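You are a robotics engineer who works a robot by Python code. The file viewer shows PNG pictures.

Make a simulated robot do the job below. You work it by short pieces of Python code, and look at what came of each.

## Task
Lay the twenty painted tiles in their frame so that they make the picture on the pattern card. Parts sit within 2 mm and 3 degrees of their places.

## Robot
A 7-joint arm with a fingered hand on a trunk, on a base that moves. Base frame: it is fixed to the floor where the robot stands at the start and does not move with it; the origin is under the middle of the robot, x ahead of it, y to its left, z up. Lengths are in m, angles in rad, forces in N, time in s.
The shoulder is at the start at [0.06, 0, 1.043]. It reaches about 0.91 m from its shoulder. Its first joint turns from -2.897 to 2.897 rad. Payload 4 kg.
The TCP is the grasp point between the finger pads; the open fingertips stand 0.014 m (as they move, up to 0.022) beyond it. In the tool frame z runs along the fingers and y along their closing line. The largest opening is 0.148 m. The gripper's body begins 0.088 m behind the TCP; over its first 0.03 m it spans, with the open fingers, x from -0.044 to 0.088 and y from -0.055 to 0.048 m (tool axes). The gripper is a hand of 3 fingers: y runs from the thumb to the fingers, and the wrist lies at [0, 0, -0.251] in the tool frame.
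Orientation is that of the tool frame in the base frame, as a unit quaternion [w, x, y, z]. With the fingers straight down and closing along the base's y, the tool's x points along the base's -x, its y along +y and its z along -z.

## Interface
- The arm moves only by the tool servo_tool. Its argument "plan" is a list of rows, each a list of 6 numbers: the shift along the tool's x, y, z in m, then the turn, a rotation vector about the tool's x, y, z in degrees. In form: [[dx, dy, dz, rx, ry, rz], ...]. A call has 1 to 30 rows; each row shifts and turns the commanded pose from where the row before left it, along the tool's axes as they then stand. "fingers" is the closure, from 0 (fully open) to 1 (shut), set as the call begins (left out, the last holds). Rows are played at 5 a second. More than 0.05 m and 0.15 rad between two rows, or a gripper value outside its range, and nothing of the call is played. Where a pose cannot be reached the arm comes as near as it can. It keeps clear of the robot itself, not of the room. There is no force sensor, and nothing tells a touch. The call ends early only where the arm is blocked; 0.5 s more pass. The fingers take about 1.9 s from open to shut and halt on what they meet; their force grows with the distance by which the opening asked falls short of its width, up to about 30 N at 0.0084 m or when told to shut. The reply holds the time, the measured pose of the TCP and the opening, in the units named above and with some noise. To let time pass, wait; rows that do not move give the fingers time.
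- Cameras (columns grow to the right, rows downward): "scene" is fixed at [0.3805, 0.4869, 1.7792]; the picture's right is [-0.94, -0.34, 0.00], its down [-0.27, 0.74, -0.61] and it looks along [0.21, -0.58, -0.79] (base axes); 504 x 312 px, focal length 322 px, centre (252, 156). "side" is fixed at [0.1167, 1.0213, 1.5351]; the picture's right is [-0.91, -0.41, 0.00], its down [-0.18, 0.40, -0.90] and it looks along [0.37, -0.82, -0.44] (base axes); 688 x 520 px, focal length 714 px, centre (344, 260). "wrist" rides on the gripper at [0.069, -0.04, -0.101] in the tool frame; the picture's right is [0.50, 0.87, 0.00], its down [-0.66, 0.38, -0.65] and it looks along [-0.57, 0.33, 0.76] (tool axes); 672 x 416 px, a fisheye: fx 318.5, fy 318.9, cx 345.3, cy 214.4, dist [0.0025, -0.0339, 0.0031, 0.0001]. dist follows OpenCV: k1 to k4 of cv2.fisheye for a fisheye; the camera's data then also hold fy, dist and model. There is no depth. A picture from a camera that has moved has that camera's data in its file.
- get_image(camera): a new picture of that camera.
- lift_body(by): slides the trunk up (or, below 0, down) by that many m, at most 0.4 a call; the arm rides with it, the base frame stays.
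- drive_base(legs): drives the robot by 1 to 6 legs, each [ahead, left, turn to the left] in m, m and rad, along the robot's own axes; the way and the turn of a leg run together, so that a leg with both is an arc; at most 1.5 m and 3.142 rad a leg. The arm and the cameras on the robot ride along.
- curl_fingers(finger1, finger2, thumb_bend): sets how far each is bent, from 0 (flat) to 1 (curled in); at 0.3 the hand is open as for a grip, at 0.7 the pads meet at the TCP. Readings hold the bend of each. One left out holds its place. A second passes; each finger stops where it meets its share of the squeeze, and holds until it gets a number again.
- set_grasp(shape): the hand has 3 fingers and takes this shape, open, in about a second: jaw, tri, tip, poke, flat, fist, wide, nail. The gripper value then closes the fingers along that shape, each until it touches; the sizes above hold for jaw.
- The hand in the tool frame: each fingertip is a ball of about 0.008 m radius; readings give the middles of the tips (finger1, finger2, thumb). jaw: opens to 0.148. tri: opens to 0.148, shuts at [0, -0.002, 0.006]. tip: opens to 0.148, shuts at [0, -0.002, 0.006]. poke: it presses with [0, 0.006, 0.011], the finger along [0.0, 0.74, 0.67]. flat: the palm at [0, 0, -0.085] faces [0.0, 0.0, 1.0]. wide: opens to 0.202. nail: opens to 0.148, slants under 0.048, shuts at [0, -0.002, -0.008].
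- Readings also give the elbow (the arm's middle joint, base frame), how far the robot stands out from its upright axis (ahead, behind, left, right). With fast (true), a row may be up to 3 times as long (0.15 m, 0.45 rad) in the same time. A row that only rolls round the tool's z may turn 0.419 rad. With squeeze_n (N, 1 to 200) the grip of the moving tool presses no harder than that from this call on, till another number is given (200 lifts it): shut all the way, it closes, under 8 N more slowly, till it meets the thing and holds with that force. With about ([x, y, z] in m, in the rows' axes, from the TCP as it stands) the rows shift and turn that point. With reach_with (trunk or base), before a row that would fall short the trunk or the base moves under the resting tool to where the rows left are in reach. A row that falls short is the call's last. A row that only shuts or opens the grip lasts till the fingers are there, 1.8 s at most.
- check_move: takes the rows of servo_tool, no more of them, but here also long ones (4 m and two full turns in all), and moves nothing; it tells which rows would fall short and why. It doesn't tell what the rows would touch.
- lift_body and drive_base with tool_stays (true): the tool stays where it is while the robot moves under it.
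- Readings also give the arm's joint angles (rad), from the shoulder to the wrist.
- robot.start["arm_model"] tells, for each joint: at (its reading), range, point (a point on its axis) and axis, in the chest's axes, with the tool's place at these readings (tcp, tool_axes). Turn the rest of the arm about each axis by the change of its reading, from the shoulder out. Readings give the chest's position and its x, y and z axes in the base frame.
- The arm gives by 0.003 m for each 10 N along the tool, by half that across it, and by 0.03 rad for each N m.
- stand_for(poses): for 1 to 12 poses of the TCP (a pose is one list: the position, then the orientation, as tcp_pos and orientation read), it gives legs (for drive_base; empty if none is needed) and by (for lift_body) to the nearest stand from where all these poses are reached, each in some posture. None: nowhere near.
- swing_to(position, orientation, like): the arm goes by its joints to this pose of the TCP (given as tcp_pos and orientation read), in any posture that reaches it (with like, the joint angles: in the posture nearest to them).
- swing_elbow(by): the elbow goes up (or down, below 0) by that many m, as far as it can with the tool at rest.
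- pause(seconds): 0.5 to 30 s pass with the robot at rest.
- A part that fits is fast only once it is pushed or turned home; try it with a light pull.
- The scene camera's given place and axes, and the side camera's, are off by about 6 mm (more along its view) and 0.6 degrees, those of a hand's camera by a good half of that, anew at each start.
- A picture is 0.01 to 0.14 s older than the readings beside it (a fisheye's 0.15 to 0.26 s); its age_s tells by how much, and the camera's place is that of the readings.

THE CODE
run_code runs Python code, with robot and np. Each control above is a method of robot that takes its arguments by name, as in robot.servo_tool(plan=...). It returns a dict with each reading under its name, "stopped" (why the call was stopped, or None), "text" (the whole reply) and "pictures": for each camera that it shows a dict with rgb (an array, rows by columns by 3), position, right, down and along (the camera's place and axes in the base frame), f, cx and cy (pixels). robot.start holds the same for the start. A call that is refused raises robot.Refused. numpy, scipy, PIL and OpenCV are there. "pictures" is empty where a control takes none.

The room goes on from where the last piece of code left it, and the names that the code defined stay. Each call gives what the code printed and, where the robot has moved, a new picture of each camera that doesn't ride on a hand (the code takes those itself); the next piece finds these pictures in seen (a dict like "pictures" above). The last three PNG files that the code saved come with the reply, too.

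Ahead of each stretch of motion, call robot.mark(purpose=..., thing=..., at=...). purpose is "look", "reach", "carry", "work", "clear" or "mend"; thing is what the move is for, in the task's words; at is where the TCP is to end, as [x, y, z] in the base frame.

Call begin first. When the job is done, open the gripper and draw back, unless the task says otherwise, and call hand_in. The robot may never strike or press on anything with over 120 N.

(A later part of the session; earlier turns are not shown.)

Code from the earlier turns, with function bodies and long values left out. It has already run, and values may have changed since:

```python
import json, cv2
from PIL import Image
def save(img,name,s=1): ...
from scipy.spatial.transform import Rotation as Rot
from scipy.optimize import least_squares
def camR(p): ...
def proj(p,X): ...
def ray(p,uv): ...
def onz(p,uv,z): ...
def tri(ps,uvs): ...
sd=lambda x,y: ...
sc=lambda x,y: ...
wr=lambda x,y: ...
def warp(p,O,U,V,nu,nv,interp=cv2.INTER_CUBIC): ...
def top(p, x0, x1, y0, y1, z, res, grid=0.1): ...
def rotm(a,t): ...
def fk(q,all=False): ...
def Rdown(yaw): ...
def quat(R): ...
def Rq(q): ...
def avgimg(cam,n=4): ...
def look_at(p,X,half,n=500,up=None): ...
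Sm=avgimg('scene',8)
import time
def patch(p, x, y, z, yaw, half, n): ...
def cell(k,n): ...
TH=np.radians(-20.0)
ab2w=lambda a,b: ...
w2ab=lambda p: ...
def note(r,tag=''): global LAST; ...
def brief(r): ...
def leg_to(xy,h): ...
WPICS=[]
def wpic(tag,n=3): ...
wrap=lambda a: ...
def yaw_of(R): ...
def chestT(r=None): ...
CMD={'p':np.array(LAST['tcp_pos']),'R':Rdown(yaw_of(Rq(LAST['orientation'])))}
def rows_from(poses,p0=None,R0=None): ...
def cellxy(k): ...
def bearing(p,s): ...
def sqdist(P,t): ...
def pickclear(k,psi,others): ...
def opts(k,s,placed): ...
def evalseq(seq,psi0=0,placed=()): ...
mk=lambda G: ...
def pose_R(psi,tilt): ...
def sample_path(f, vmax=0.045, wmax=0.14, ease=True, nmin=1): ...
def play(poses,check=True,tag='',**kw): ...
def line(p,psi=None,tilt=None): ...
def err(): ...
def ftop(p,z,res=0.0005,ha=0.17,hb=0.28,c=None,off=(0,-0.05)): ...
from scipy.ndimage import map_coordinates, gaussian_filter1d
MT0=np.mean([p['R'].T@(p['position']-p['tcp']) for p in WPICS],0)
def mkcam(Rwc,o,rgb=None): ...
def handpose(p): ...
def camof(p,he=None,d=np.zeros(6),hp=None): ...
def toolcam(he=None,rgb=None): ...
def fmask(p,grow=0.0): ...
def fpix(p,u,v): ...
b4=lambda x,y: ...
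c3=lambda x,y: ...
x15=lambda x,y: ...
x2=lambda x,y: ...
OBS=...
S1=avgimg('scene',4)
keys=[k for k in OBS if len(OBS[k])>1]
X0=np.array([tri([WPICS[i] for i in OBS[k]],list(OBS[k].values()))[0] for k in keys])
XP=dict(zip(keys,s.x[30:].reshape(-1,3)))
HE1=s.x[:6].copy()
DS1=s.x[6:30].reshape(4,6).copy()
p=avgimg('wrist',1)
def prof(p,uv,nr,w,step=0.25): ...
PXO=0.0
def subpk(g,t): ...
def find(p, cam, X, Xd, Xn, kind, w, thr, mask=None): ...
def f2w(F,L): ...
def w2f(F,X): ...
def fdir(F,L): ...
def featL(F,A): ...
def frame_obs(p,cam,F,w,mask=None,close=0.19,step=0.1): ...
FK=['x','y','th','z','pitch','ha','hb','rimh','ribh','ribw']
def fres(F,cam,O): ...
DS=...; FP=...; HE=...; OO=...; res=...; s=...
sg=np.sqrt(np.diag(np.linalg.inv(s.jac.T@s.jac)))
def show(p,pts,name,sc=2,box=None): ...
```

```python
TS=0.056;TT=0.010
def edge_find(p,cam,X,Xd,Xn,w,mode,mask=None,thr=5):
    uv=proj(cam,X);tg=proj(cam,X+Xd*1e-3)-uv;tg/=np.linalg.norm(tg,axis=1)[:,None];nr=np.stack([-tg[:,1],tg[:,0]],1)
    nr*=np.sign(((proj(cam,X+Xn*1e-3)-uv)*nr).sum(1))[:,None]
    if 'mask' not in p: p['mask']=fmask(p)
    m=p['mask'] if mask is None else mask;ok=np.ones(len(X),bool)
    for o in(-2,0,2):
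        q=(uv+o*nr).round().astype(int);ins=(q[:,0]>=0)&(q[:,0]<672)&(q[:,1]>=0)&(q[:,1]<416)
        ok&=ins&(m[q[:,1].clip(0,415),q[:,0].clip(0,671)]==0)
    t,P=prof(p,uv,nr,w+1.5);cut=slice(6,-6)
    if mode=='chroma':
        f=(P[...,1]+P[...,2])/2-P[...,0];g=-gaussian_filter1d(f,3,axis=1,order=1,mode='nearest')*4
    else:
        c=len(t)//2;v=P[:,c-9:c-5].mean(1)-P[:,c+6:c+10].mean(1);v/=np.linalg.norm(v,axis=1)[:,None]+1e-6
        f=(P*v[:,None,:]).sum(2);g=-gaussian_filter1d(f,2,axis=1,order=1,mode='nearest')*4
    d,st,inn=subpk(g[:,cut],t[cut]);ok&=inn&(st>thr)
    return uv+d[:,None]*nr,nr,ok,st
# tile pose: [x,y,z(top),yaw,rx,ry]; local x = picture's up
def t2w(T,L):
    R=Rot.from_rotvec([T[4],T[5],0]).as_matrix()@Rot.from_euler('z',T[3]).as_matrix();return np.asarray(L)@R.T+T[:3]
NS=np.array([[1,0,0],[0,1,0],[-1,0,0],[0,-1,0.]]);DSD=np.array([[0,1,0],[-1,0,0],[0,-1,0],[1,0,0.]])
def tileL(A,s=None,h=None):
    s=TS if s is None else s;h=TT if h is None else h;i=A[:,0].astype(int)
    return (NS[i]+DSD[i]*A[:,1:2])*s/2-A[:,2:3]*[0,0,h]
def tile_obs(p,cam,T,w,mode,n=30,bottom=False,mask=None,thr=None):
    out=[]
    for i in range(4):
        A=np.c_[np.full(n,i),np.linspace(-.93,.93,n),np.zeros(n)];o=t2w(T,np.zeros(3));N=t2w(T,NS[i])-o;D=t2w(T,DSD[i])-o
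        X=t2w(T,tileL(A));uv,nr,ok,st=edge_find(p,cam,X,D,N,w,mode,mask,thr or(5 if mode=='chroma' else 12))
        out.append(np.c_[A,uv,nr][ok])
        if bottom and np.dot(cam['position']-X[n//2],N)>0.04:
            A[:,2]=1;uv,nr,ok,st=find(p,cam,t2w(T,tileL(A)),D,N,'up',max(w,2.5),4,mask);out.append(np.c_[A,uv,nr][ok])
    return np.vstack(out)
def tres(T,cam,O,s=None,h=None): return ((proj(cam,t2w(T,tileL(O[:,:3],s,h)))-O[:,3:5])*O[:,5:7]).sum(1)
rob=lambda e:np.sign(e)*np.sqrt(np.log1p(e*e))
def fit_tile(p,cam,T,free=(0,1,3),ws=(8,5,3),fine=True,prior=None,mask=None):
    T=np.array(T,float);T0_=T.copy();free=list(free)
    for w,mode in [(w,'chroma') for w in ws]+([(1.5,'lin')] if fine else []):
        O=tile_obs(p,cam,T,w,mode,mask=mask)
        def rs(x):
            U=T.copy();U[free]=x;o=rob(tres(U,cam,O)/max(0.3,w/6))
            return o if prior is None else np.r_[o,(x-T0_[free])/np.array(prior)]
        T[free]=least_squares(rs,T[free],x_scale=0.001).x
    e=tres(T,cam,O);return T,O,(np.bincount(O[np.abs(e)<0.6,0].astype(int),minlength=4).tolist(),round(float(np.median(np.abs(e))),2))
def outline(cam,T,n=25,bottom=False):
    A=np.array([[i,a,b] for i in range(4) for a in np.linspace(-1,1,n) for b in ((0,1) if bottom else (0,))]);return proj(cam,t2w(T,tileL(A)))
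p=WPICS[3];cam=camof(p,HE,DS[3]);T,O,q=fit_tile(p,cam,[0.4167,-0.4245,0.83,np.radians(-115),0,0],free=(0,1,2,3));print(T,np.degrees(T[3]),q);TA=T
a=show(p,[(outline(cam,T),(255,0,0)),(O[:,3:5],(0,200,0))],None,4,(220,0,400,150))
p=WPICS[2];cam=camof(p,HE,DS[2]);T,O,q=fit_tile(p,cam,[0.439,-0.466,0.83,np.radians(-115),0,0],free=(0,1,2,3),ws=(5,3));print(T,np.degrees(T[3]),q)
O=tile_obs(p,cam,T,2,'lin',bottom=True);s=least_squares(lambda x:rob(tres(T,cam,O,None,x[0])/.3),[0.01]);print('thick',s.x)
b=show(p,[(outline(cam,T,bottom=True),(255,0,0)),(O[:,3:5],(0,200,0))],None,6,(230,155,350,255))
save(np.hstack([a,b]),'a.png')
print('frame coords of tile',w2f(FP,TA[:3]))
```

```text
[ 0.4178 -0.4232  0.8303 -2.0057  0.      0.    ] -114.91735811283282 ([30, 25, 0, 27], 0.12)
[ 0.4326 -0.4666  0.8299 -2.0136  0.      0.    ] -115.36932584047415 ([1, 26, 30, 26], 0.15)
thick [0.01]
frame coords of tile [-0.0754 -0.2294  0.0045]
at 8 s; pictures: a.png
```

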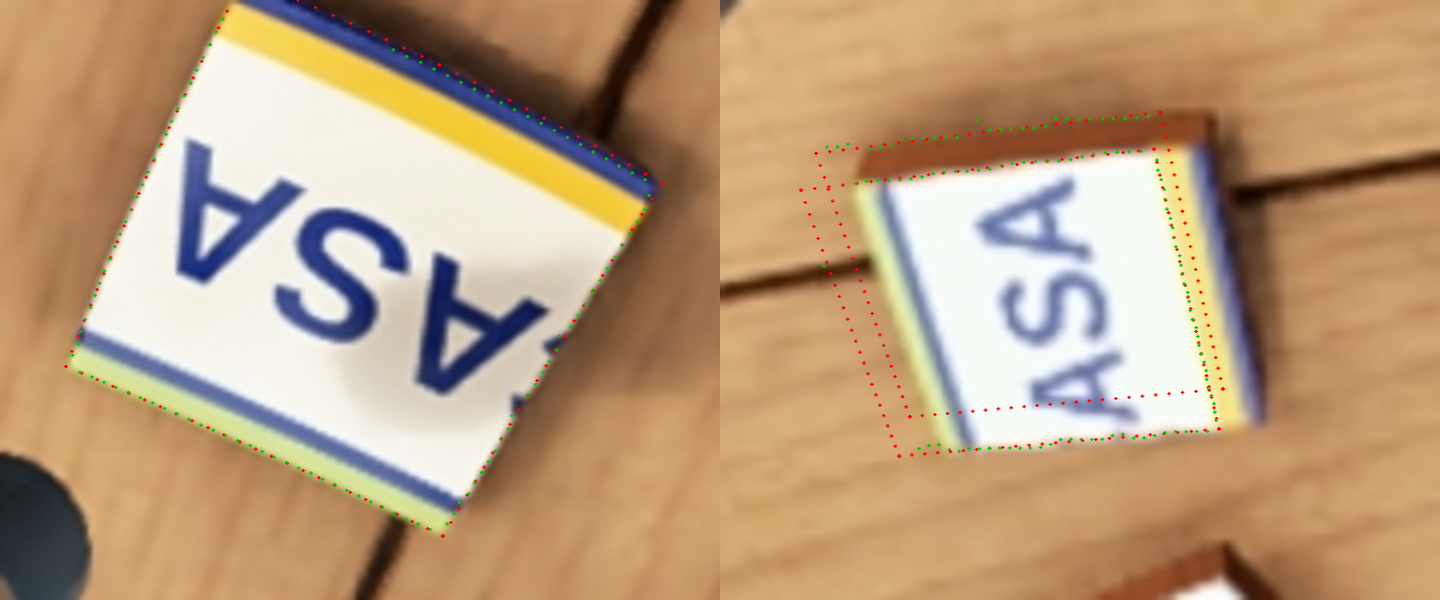

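```python
fr=lambda r:float(1-(r-0.008)/0.074)
psi=TA[3]
robot.mark(purpose='reach',thing='ASA tile',at=[float(TA[0]),float(TA[1]),0.835])
r=play(sample_path(line([TA[0],TA[1],0.850],psi),vmax=0.025),fingers=fr(0.047));print(r['text']);err()
p=wpic('pre31');cam=camof(p)
T,O,q=fit_tile(p,cam,TA,free=(0,1,2,3),ws=(4,2));print(T,np.degrees(T[3]),q)
R,t=p['hp'];print('in tool',R.T@(T[:3]-t))
tp=[proj(toolcam(),np.array(x)+0.008*np.array([np.cos(a)*np.sin(b),np.sin(a)*np.sin(b),np.cos(b)])) for x in p['tips'] for a in np.linspace(0,6.28,20) for b in (0,0.5,1,1.57)]
show(p,[(outline(cam,T),(255,0,0)),(O[:,3:5],(0,200,0)),(np.array(tp),(255,255,0))],'a.png',4,(190,60,520,330))
save(p['rgb'],'b.png',2)
```

```text
time_s: 9.2
tcp_pos: [0.4185, -0.4229, 0.8502]
orientation: [0.0, 0.843, 0.537, -0.001]
width: 0.0762
shape: jaw
bend: [0.5, 0.5, 0.49]
fingertips: [[0.0389, 0.023, 0.0061], [-0.0386, 0.0227, 0.0058], [0.0001, -0.0453, 0.0055]]
joint angles: [-1.703, -1.119, -2.267, 1.602, -1.028, 0.939, -0.096]
elbow: [0.2007, -0.256, 1.2775]
joints allow a turn about the tool's z of: [3.316, -2.967]
trunk travel left (down, up): [-0.586, 0.004]
robot x, y, heading: [0.1835, 0.0757, -0.349]
stands out: [0.443, 0.311, 0.324, 0.462]
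chest position: [0.1835, 0.0746, 1.1519]
chest axes: [[0.9401, -0.3408, 0.0], [0.3408, 0.9401, 0.0001], [0.0, -0.0001, 1.0]]
  meas-cmd mm [0.7 0.3 0.2] deg [-0.06  0.1  -0.09] chest z 1.1519 j [-1.703, -1.119, -2.267, 1.602, -1.028, 0.939, -0.096]
[ 0.4335 -0.3658  0.9448 -2.0273  0.      0.    ] -116.15330512000331 ([0, 0, 0, 1], 0.0)
in tool [ 0.0582 -0.0111 -0.0947]
at 9 s; pictures: scene, side, a.png, b.png
```

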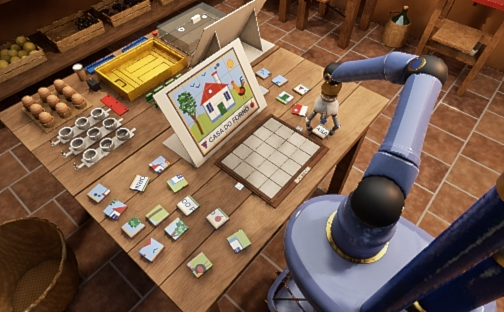

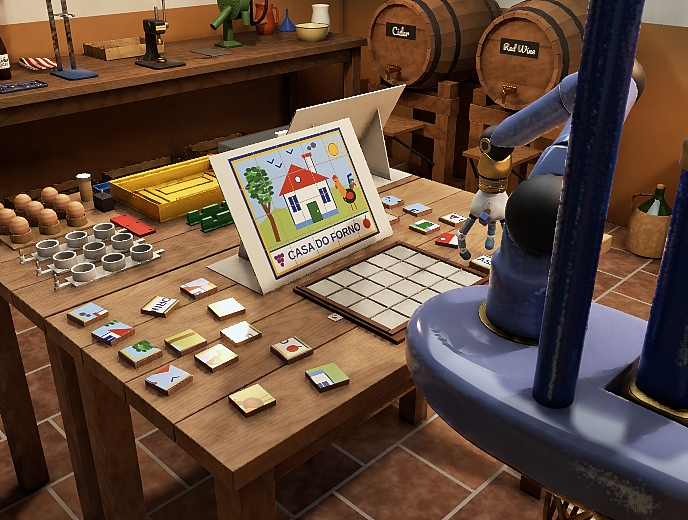

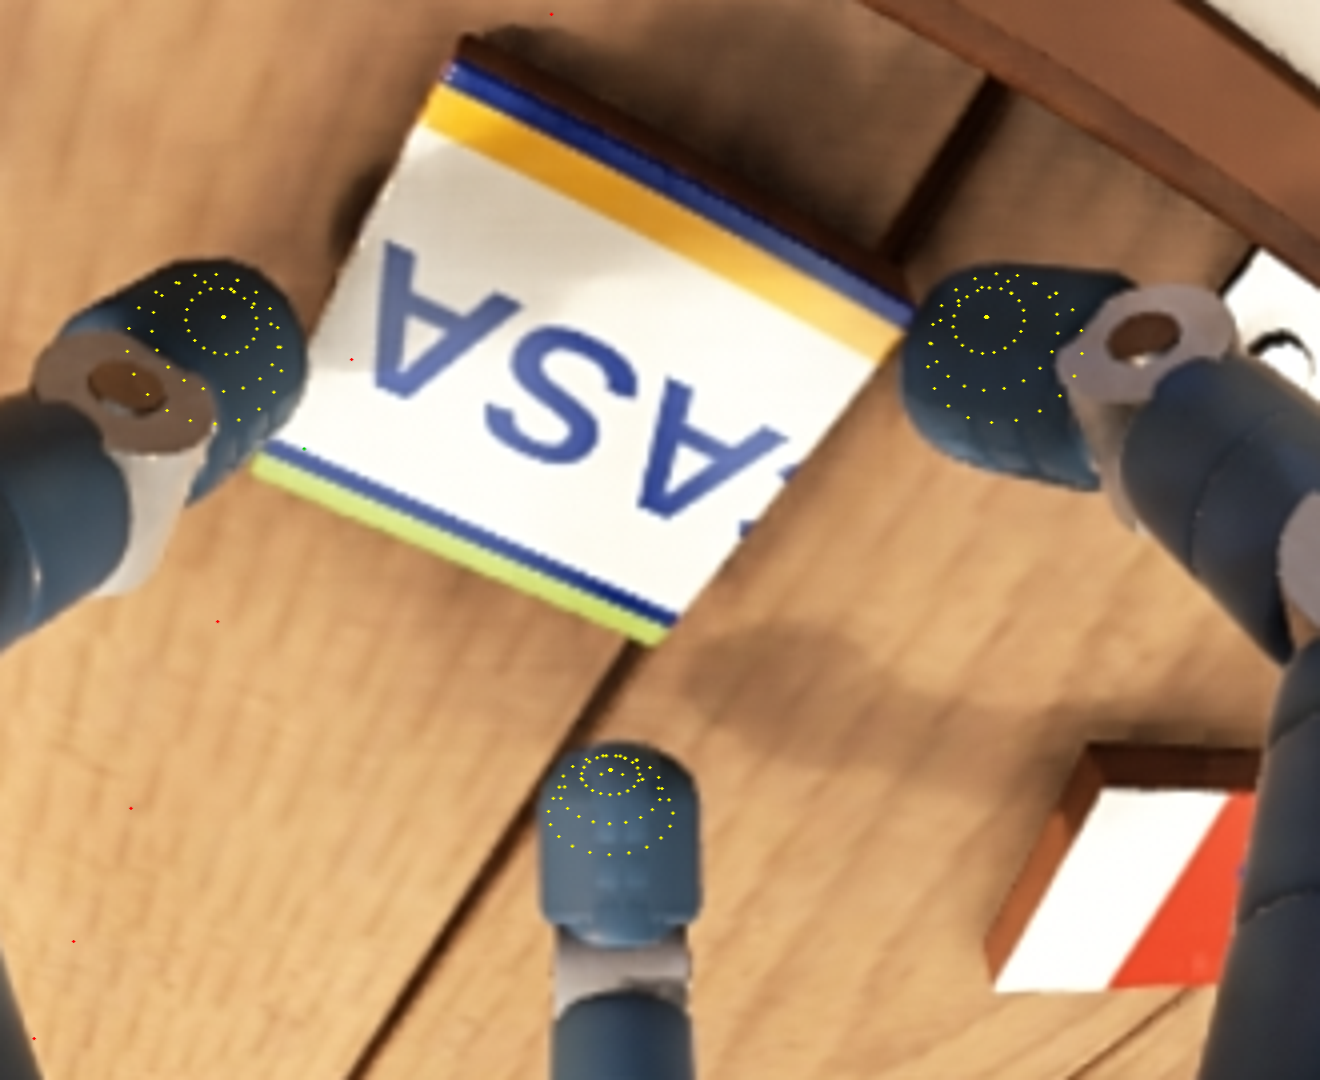

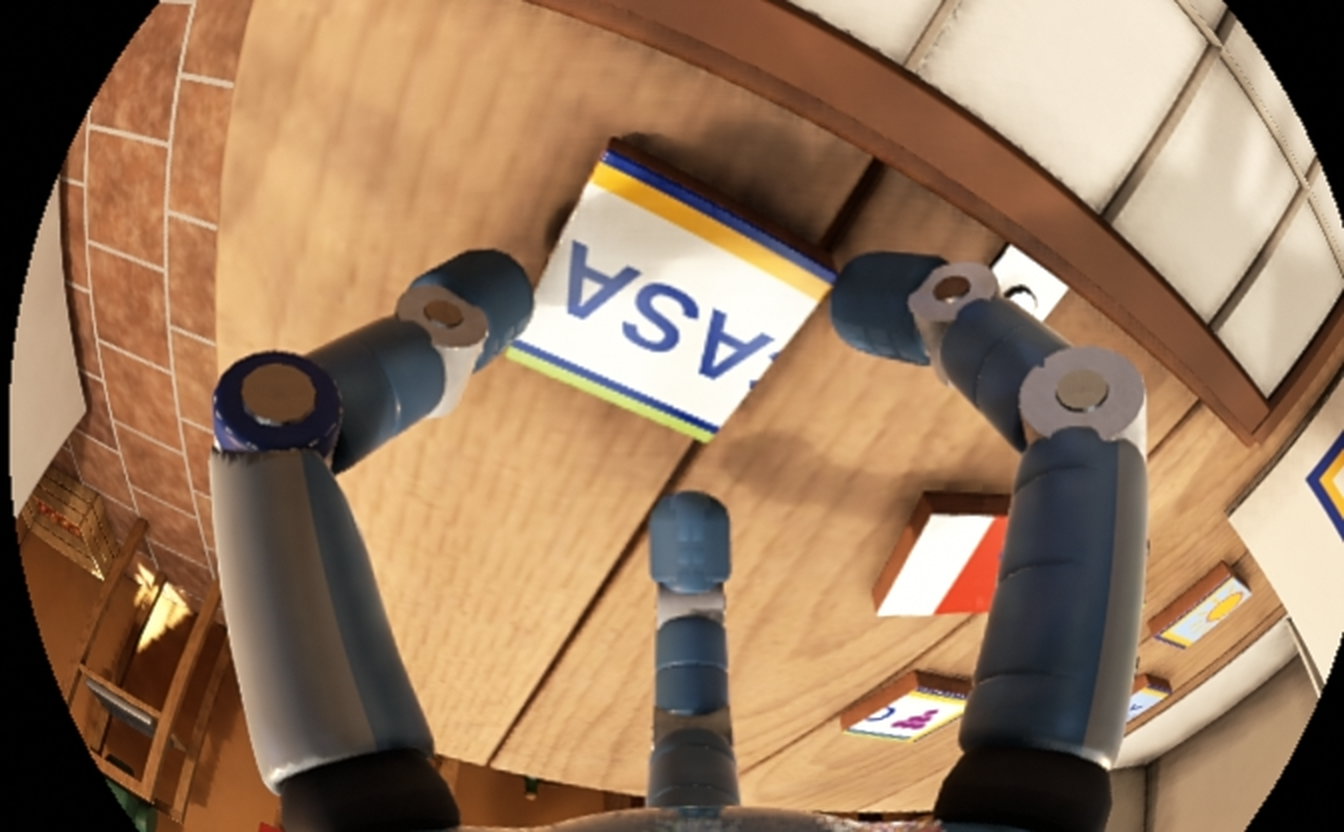

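```python
cs=[x2(611,151),x2(838,276),x2(712,442),x2(506,353)]
C=onz(cam,np.array(cs),0.83);print(C,C.mean(0),np.linalg.norm(C-np.roll(C,1,0),axis=1))
print(p['position'],cam['position'],p['tcp'],p['hp'][1])
p2=avgimg('wrist',1);print(p2['position'],p2['age_s'],np.abs(p2['rgb'].astype(float)-p['rgb']).mean())
a=top(camof(WPICS[3]),0.33,0.55,-0.53,-0.3,0.83,0.0004,0.05);b=top(cam,0.33,0.55,-0.53,-0.3,0.83,0.0004,0.05)
save(np.hstack([a,b]),'a.png')
```

```text
[[ 0.4013 -0.3786  0.83  ]
 [ 0.4506 -0.4015  0.83  ]
 [ 0.4287 -0.4513  0.83  ]
 [ 0.3777 -0.4277  0.83  ]] [ 0.4146 -0.4148  0.83  ] [0.0545 0.0544 0.0544 0.0562]
[ 0.4122 -0.3446  0.9514] [ 0.4126 -0.3436  0.9512] [ 0.4185 -0.4229  0.8502] [ 0.4188 -0.4235  0.8503]
[ 0.4122 -0.3446  0.9514] 0.164 6.620900583791209
at 9 s; pictures: a.png
```

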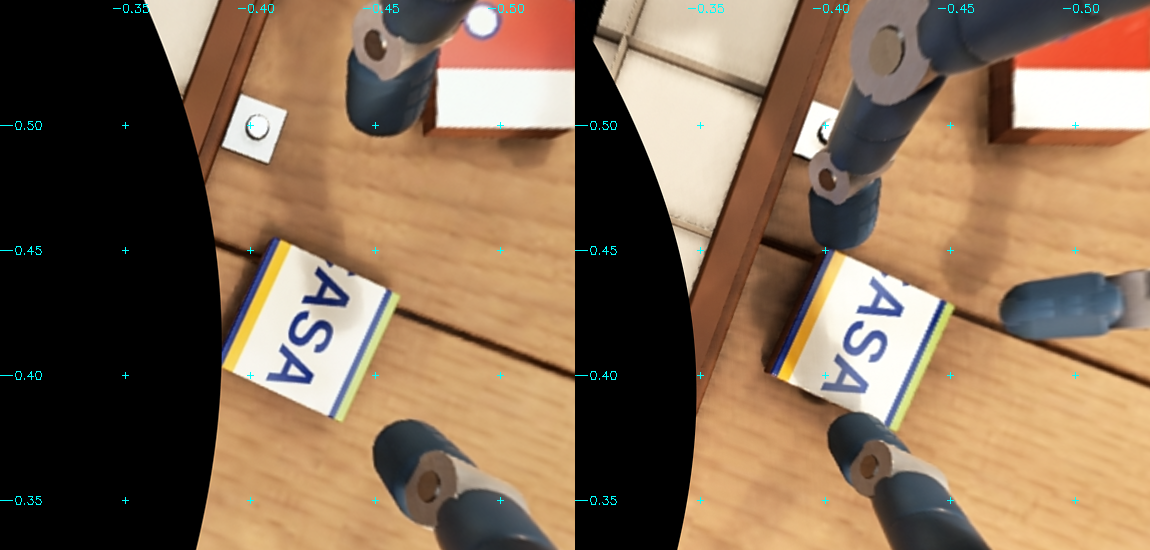

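```python
ps=[]
for i in range(5):
    ps.append(robot.get_image(camera='wrist')['pictures']['wrist']);time.sleep(0.3)
for q in ps: print(q['age_s'],q['position'],q['rgb'].mean().round(1),np.abs(q['rgb'].astype(float)-p['rgb']).mean().round(2),np.abs(q['rgb'].astype(float)-ps[0]['rgb']).mean().round(2))
save(np.vstack([np.hstack([p['rgb'],ps[0]['rgb']]),np.hstack([ps[-1]['rgb'],np.clip(128+2*(ps[-1]['rgb'].astype(float)-p['rgb']),0,255)])]),'a.png')
```

```text
0.164 [ 0.4122 -0.3446  0.9514] 122.8 0.75 0.0
0.164 [ 0.4122 -0.3446  0.9514] 114.4 8.09 8.42
0.164 [ 0.4122 -0.3446  0.9514] 113.6 8.89 9.21
0.164 [ 0.4122 -0.3446  0.9514] 113.6 8.87 9.19
0.164 [ 0.4122 -0.3446  0.9514] 120.8 1.77 2.09
at 9 s; pictures: a.png
```

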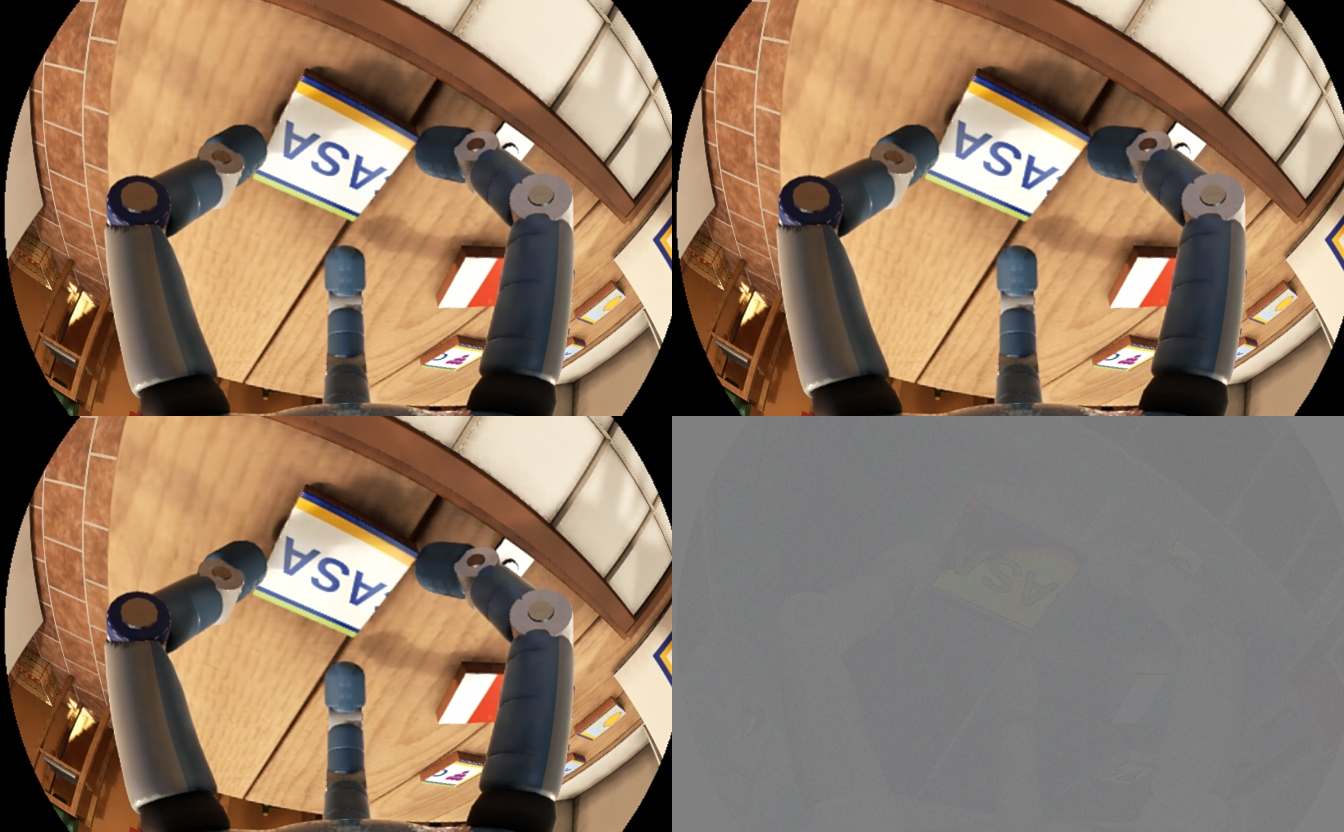

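```python
def match_tile(p,cam,k,T,rng=0.012,dy=8,cs=0.058):
    n=58;t=cv2.GaussianBlur(cell(k,int(round(cs*1000))),(0,0),0.8).astype(np.float32);t=t[3:-3,3:-3];n=t.shape[0]
    if 'mask' not in p: p['mask']=fmask(p)
    mp=dict(cam);mp['rgb']=np.repeat(((p['mask']==0)*255).astype(np.uint8)[...,None],3,2)
    g=int(rng*1000);N=n+2*g;best=(-9,)
    for d in np.arange(-dy,dy+.1,1.0):
        yaw=T[3]+np.radians(d)
        im=cv2.resize(patch(cam,T[0],T[1],T[2],yaw,N*.0005,N*2),(N,N),interpolation=cv2.INTER_AREA);im=cv2.GaussianBlur(im,(0,0),1.2).astype(np.float32)
        m=(patch(mp,T[0],T[1],T[2],yaw,N*.0005,N)[...,0]>200).astype(np.float32);one=np.ones((n,n),np.float32)
        cc=lambda a,b:cv2.matchTemplate(np.ascontiguousarray(a),np.ascontiguousarray(b),cv2.TM_CCORR)
        cnt=cc(m,one)+1e-3;num=0;va=0;vb=0
        for c in range(3):
            I=im[...,c]*m;tt=t[...,c];sI=cc(I,one);sT=cc(m,tt)
            num=num+cc(I,tt)-sI*sT/cnt;va=va+cc(I*I,one)-sI**2/cnt;vb=vb+cc(m,tt*tt)-sT**2/cnt
        sc_=num/np.sqrt(np.maximum(va*vb,1))*(cnt>0.45*n*n);_,v,_,l=cv2.minMaxLoc(sc_)
        if v>best[0]:best=(v,yaw,l)
    v,yaw,l=best;du=(l[0]-g)*.001;dv=(l[1]-g)*.001;U=np.array(T,float)
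    U[0]+=du*np.sin(yaw)-dv*np.cos(yaw);U[1]+=-du*np.cos(yaw)-dv*np.sin(yaw);U[3]=yaw
    return U,v
p=WPICS[4];cam=camof(p)
for cs in(0.056,0.058,0.060,0.062): print(cs,*match_tile(p,cam,(3,1),TA,cs=cs))
U,v=match_tile(p,cam,(3,1),TA)
T,O,q=fit_tile(p,cam,U,free=(0,1,2,3),ws=(4,2));print(T,np.degrees(T[3]),q);TA=T
a=show(p,[(outline(cam,T,bottom=True),(255,0,0)),(O[:,3:5],(0,200,0))],None,5,(240,55,440,235))
b=np.vstack([patch(cam,*T[:3],T[3],0.0305,450),cell((3,1),450)])
save(np.hstack([a,b]),'a.png')
def frame_ba(pics,ws=(2.5,1.5),verbose=True):
    global FP,HE
    for p in pics: p.setdefault('d',np.zeros(6))
    for w in ws:
        OO=[frame_obs(p,camof(p,HE,p['d']),FP,w,p.get('fmask')) for p in pics]
        def res(x):
            F=dict(zip(FK,x[:10]));he=x[10:16];ds=x[16:].reshape(-1,6)
            o=[he/np.array([.002]*3+[.004]*3),(ds/np.array([.0005]*3+[.0015]*3)).ravel(),[(F['rimh']-.003)/.001,(F['ribh']-.0025)/.001,(F['ribw']-.002)/.0004,(F['ha']-2*F['pitch']+.001)/.001,(F['hb']-2.5*F['pitch']+.001)/.001]]
            for p,O,d in zip(pics,OO,ds): o.append(rob(fres(F,camof(p,he,d),O)/0.4)*0.7)
            return np.concatenate(o)
        s=least_squares(res,np.r_[[FP[k] for k in FK],HE,np.ravel([p['d'] for p in pics])],x_scale=0.001);FP=dict(zip(FK,s.x[:10]));HE=s.x[10:16]
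        for p,d in zip(pics,s.x[16:].reshape(-1,6)): p['d']=d
    sg=np.sqrt(np.diag(np.linalg.inv(s.jac.T@s.jac)))
    print([len(o) for o in OO],[round(float(np.median(np.abs(fres(FP,camof(p,HE,p['d']),O)))),2) for p,O in zip(pics,OO)])
    print({k:(round(float(FP[k])*1000,2),round(float(e)*1000,2)) for k,e in zip(FK,sg)},np.degrees(FP['th']));print(HE,sg[10:16])
    if verbose: print(np.array([p['d'] for p in pics]))
    return OO
for i in range(4): WPICS[i]['d']=DS[i]
OO=frame_ba(WPICS[:5],(4,2.5,1.5))
show(p,[(proj(camof(p,HE,p['d']),f2w(FP,featL(FP,OO[4][:,:5]))),(255,0,0)),(OO[4][:,5:7],(0,200,0))],'b.png',4,(370,0,672,240))
cam=camof(p,HE,p['d']);T,O,q=fit_tile(p,cam,TA,free=(0,1,2,3),ws=(4,2));print(T,np.degrees(T[3]),q);TA=T
R,t=p['hp'];print('in tool',R.T@(T[:3]-t-p['d'][:3]))
```

```text
0.056 [ 0.4138 -0.4149  0.8303 -1.9882  0.      0.    ] 0.7245449423789978
0.058 [ 0.4138 -0.4149  0.8303 -1.9882  0.      0.    ] 0.8130360841751099
0.06 [ 0.414  -0.4148  0.8303 -2.0057  0.      0.    ] 0.8338901996612549
0.062 [ 0.414  -0.4148  0.8303 -2.0057  0.      0.    ] 0.7860353589057922
[ 0.4138 -0.4159  0.8285 -2.0029  0.      0.    ] -114.75821258257741 ([29, 25, 17, 7], 0.24)
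[358, 355, 210, 29, 53] [0.09, 0.15, 0.17, 0.15, 0.05]
{'x': (562.45, 1.46), 'y': (-233.83, 1.33), 'th': (-350.49, 3.54), 'z': (829.64, 2.22), 'pitch': (60.05, 0.24), 'ha': (118.63, 0.57), 'hb': (148.53, 0.57), 'rimh': (1.1, 0.5), 'ribh': (-0.16, 0.29), 'ribw': (1.74, 0.25)} -20.081533217780386
[ 0.0016 -0.0005  0.0001 -0.006   0.008  -0.0059] [0.0008 0.0007 0.002  0.0012 0.0012 0.0034]
[[-0.0002 -0.0004 -0.0002  0.0001  0.0002 -0.0009]
 [ 0.0012  0.0002  0.0002  0.001  -0.0005  0.0005]
 [-0.0013  0.0009  0.0004  0.002   0.0002  0.0015]
 [-0.0001 -0.0009 -0.0003 -0.0006  0.0008 -0.0006]
 [ 0.0004  0.0003  0.      0.0002  0.0005  0.0003]]
[ 0.414  -0.4143  0.8285 -1.9989  0.      0.    ] -114.53046493919719 ([29, 25, 16, 8], 0.24)
in tool [ 0.0059 -0.0085  0.0217]
at 9 s; pictures: a.png, b.png
```

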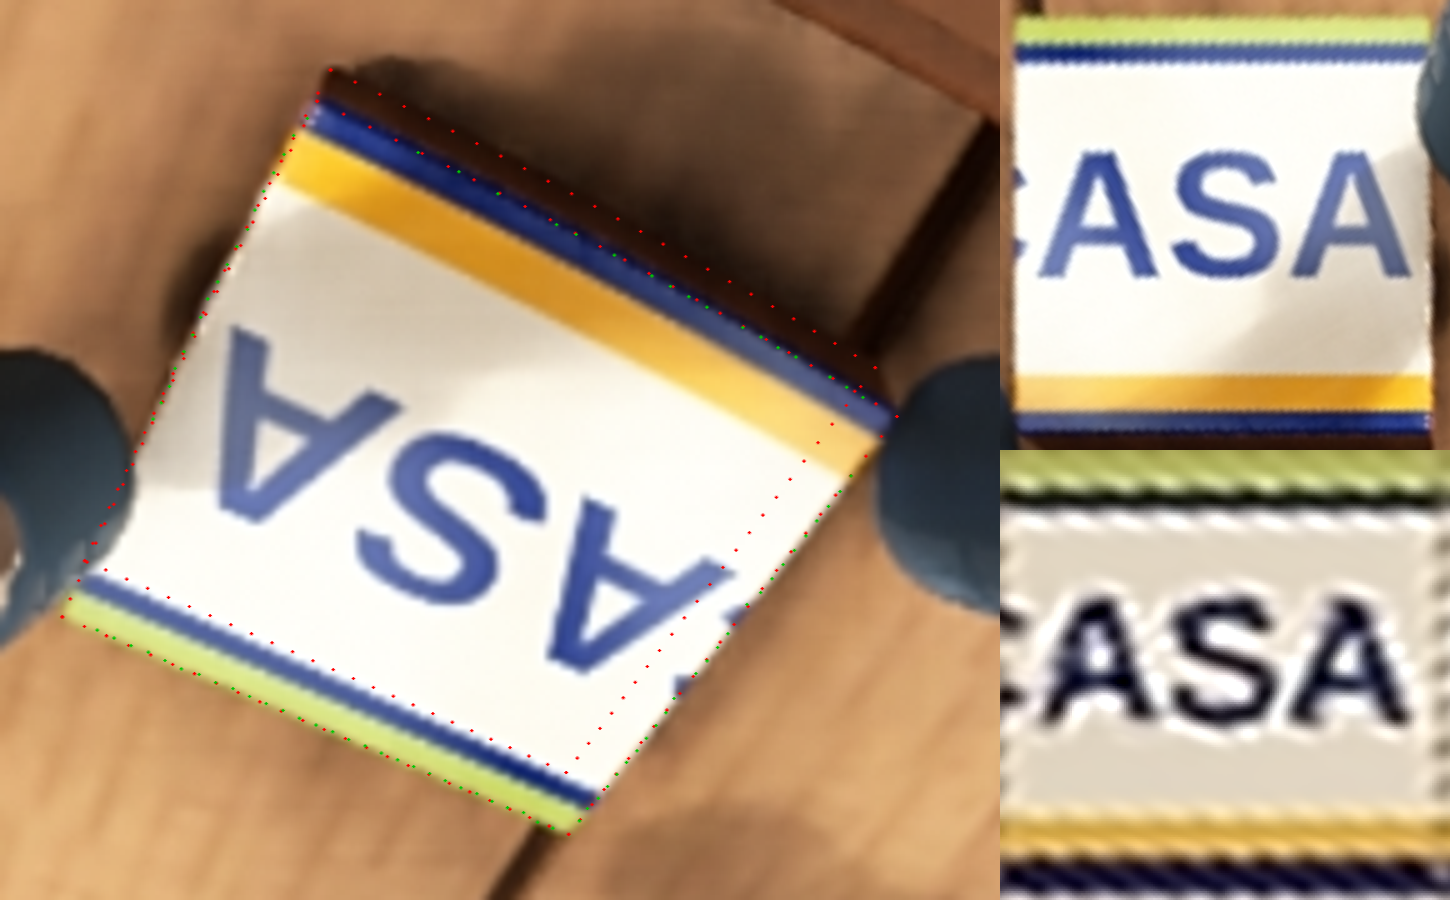

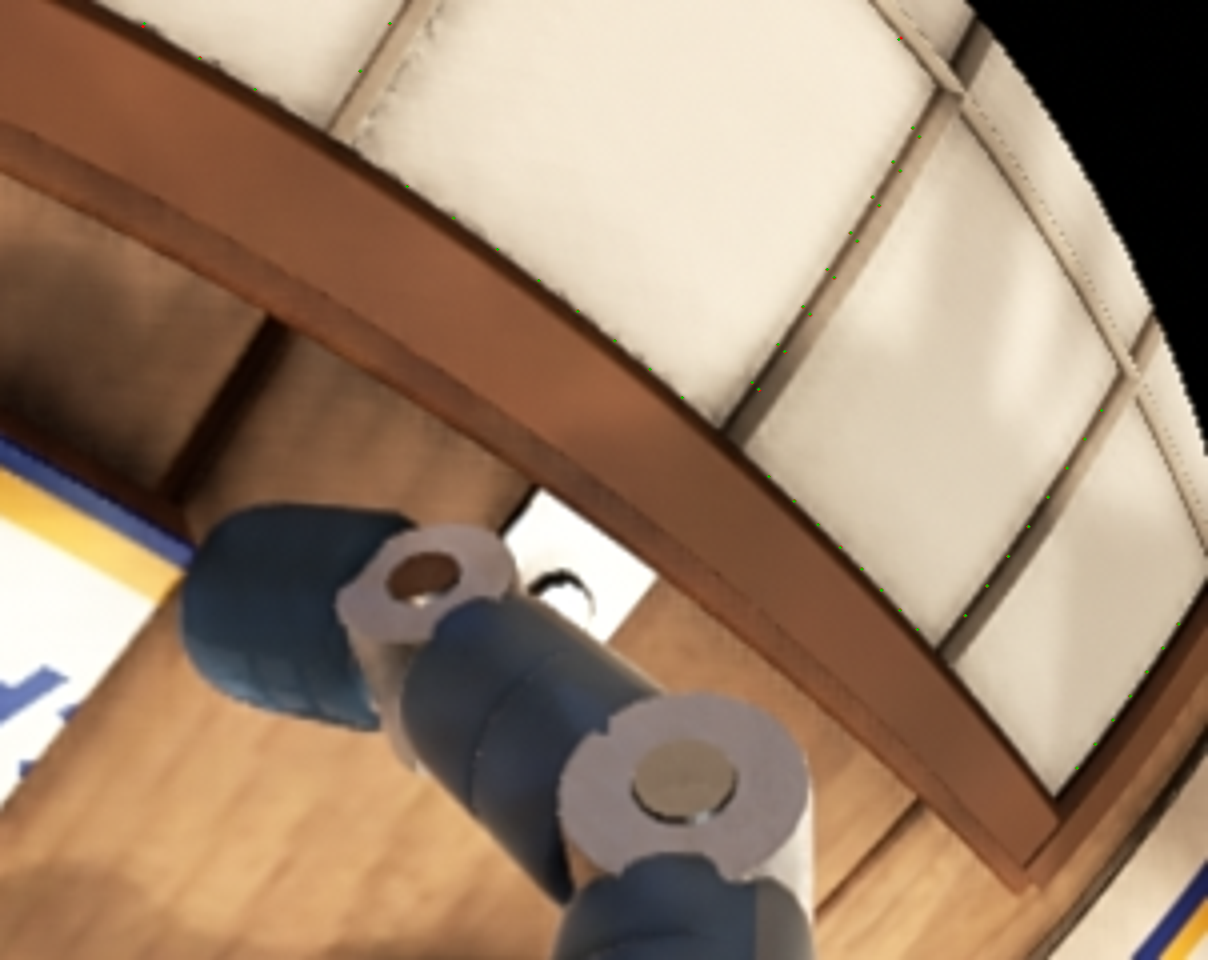

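```python
def poly(pts,psi=None,tilt=None):
    # smooth (Bezier) path from the commanded pose through control points
    P=np.array([CMD['p']]+[np.array(q,float) for q in pts]);a0,t0=CMD['psi'],CMD['tilt'].copy()
    a=a0 if psi is None else psi;t=t0 if tilt is None else np.array(tilt)
    from math import comb
    n=len(P)-1
    return lambda s:(sum(comb(n,i)*s**i*(1-s)**(n-i)*P[i] for i in range(n+1)),a0+(a-a0)*s,t0+(t-t0)*s)
hold=lambda ps,n=1:ps+[ps[-1]]*n
psi=TA[3];tgt=np.array([TA[0],TA[1],0])-Rdown(psi)@[0,0.001,0]-np.array([0.0005,0.0002,0])
z=lambda q,h:np.array([q[0],q[1],h])
z0=np.zeros(3)
poses=[(z(0.4*CMD['p']+0.6*tgt,0.849),psi,z0),(z(tgt,0.847),psi,z0),(z(tgt,0.841),psi,z0),(z(tgt,0.835),psi,z0),(z(tgt,0.831),psi,z0)]
robot.mark(purpose='reach',thing='ASA tile',at=[float(tgt[0]),float(tgt[1]),0.832])
r=play(hold(poses),fingers=fr(0.0485));print(r['text']);err()
p=wpic('down31');cam=camof(p)
U,v=match_tile(p,cam,(3,1),TA,cs=0.06);T,O,q=fit_tile(p,cam,U,free=(0,1,2,3),ws=(4,2));print(T,np.degrees(T[3]),q)
R,t=p['hp'];print('hand',t,'in tool',R.T@(T[:3]-t))
show(p,[(outline(cam,T),(255,0,0)),(O[:,3:5],(0,200,0))],'a.png',4,(190,60,520,330))
```

```text
time_s: 10.4
tcp_pos: [0.4127, -0.415, 0.8344]
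orientation: [0.003, 0.841, 0.541, 0.0]
width: 0.08
shape: jaw
bend: [0.49, 0.49, 0.48]
fingertips: [[0.0427, 0.025, 0.0048], [-0.0414, 0.0236, 0.0043], [-0.0002, -0.0478, 0.0065]]
joint angles: [-1.696, -1.133, -2.288, 1.641, -1.061, 0.895, -0.075]
elbow: [0.1977, -0.2579, 1.2745]
joints allow a turn about the tool's z of: [3.142, -2.967]
trunk travel left (down, up): [-0.586, 0.004]
robot x, y, heading: [0.1835, 0.0757, -0.349]
stands out: [0.435, 0.311, 0.324, 0.456]
chest position: [0.1839, 0.0767, 1.1528]
chest axes: [[0.9401, -0.3408, 0.0003], [0.3408, 0.9401, -0.0002], [-0.0002, 0.0003, 1.0]]
  meas-cmd mm [ 0.1 -0.9  3.4] deg [-0.29 -0.19  0.04] chest z 1.1528 j [-1.696, -1.133, -2.288, 1.641, -1.061, 0.895, -0.075]
[ 0.4141 -0.4135  0.8295 -2.0015  0.      0.    ] -114.67755283193904 ([23, 26, 0, 29], 0.15)
hand [ 0.4138 -0.4141  0.8341] in tool [ 0.0006 -0.      0.0046]
at 10 s; pictures: scene, side, a.png
```

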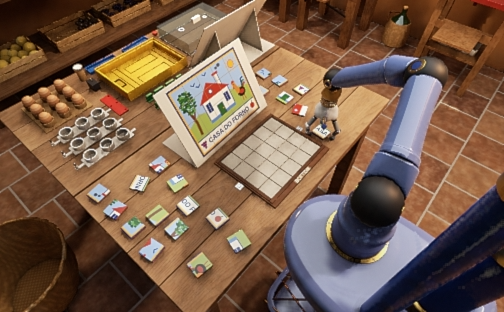

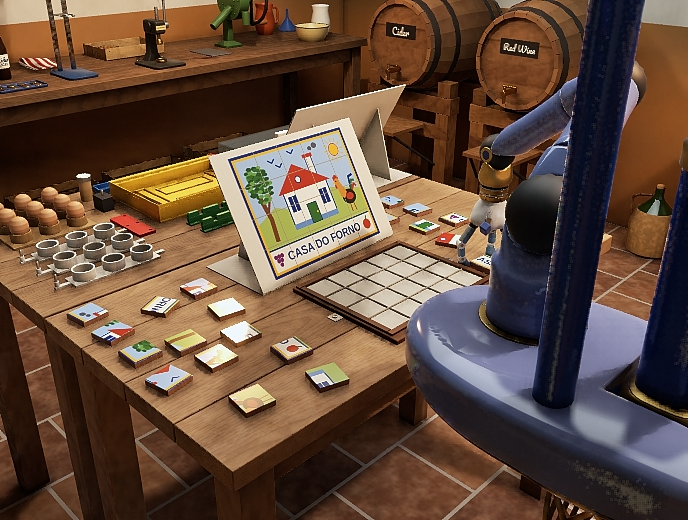

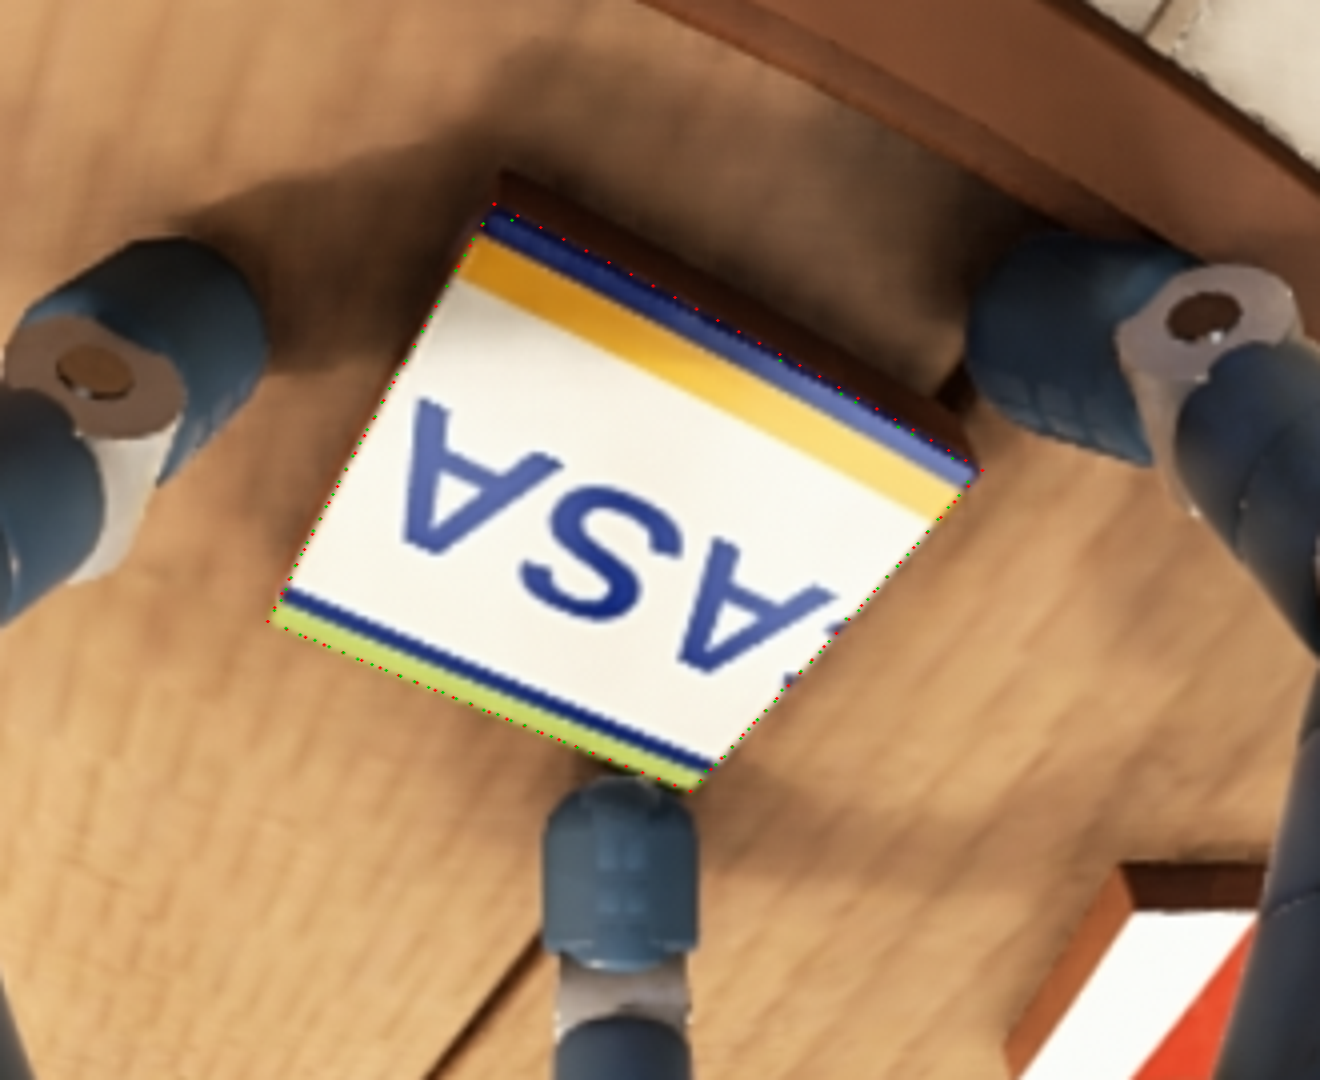

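```python
robot.mark(purpose='reach',thing='ASA tile',at=[float(tgt[0]),float(tgt[1]),0.836])
r=play(hold([(z(tgt,0.8355),psi,z0)],2),fingers=1.0,squeeze_n=10);print(r['text']);err()
p=wpic('grip31');cam=camof(p)
U,v=match_tile(p,cam,(3,1),TA,cs=0.06);T,O,q=fit_tile(p,cam,U,free=(0,1,2,3),ws=(4,2));print(T,np.degrees(T[3]),q)
R,t=p['hp'];print('hand',t,'in tool',R.T@(T[:3]-t))
show(p,[(outline(cam,T),(255,0,0)),(O[:,3:5],(0,200,0))],'a.png',4,(190,60,520,330))
```

```text
time_s: 11.5
tcp_pos: [0.413, -0.4129, 0.8371]
orientation: [0.001, 0.841, 0.541, -0.001]
width: 0.0591
shape: jaw
bend: [0.52, 0.53, 0.55]
fingertips: [[0.0345, 0.0205, 0.0056], [-0.035, 0.0199, 0.0064], [0.0001, -0.0359, 0.005]]
joint angles: [-1.695, -1.127, -2.285, 1.642, -1.059, 0.901, -0.073]
elbow: [0.1967, -0.2575, 1.2715]
joints allow a turn about the tool's z of: [3.142, -2.967]
trunk travel left (down, up): [-0.586, 0.004]
robot x, y, heading: [0.1835, 0.0757, -0.349]
stands out: [0.433, 0.311, 0.324, 0.452]
chest position: [0.1841, 0.0763, 1.1526]
chest axes: [[0.9401, -0.3408, 0.0], [0.3408, 0.9401, 0.0001], [0.0, -0.0001, 1.0]]
  meas-cmd mm [0.4 1.2 1.6] deg [-0.16  0.03  0.04] chest z 1.1526 j [-1.695, -1.127, -2.285, 1.642, -1.059, 0.901, -0.073]
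[ 0.4138 -0.4126  0.8299 -1.9967  0.      0.    ] -114.40185326396767 ([19, 21, 8, 10], 0.16)
hand [ 0.4139 -0.4135  0.8368] in tool [ 0.0008 -0.0005  0.0069]
at 11 s; pictures: scene, side, a.png
```

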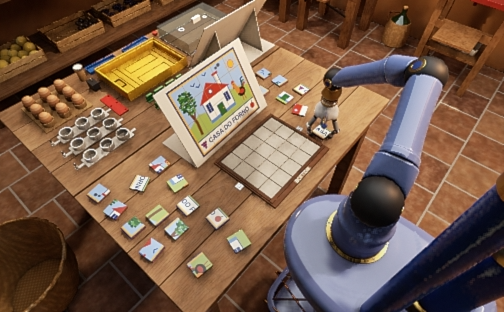

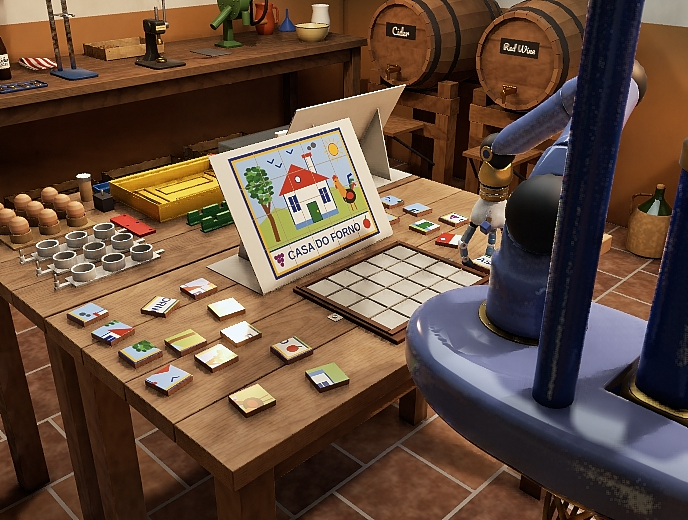

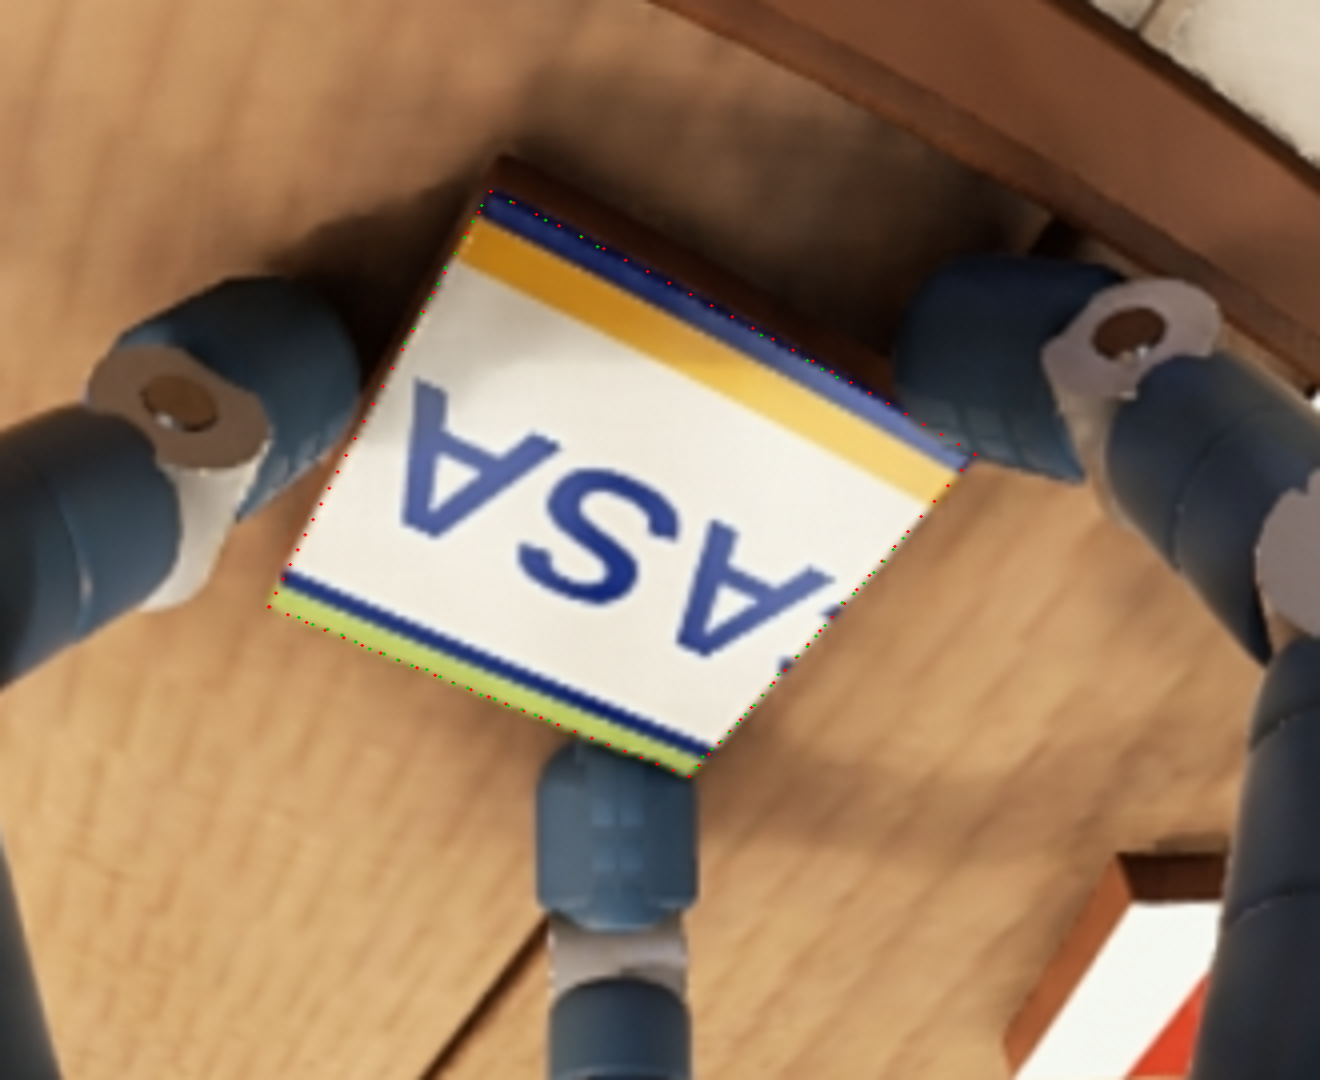

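```python
def cellL(k,z=0.): return np.array([(1.5-k[0])*FP['pitch'],(2-k[1])*FP['pitch'],z])
def arc(goal,psi,h,lift=0.012,tilt=None):
    # up, over and down in one flowing curve
    p0,a0,t0=CMD['p'].copy(),CMD['psi'],CMD['tilt'].copy();goal=np.array(goal,float);t1=t0 if tilt is None else np.array(tilt)
    def f(s):
        u=np.clip((s-0.04)/0.92,0,1);u=u*u*(3-2*u)
        base=p0[2]+(goal[2]-p0[2])*s;top_=max(h-0.5*(p0[2]+goal[2]),0)
        q=p0+(goal-p0)*u;q[2]=base+top_*(1-abs(2*s-1)**3)
        return q,a0+(psi-a0)*u,t0+(t1-t0)*u
    return f
k=(3,1);c=f2w(FP,cellL(k));psi=FP['th']
robot.mark(purpose='carry',thing='ASA tile',at=[float(c[0]),float(c[1]),0.845])
poses=[(CMD['p']+[0,0,0.008],CMD['psi'],z0)]
sv=CMD['p'].copy();CMD['p']=poses[0][0];f=arc([c[0],c[1],0.855],psi,0.885);CMD['p']=sv
poses+=sample_path(f)
r=play(hold(poses));print(r['text']);err()
p=wpic('over31');save(p['rgb'],'a.png',2)
```

```text
time_s: 15.2
tcp_pos: [0.4995, -0.145, 0.8569]
orientation: [-0.003, 0.173, 0.985, 0.002]
width: 0.0571
shape: jaw
bend: [0.53, 0.54, 0.56]
fingertips: [[0.0349, 0.0189, 0.0063], [-0.0331, 0.0197, 0.0059], [-0.0002, -0.0331, 0.005]]
joint angles: [-1.897, -1.025, -2.056, 2.318, -1.417, 0.871, -0.693]
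elbow: [0.2644, -0.2384, 1.3127]
joints allow a turn about the tool's z of: [3.84, -2.269]
trunk travel left (down, up): [-0.586, 0.004]
robot x, y, heading: [0.1835, 0.0757, -0.349]
stands out: [0.44, 0.311, 0.324, 0.353]
chest position: [0.1842, 0.0763, 1.1528]
chest axes: [[0.9401, -0.3408, -0.0001], [0.3408, 0.9401, 0.0001], [0.0001, -0.0001, 1.0]]
  meas-cmd mm [1.  1.5 1.9] deg [0.29 0.3  0.16] chest z 1.1528 j [-1.897, -1.025, -2.056, 2.318, -1.417, 0.871, -0.693]
at 15 s; pictures: scene, side, a.png
```

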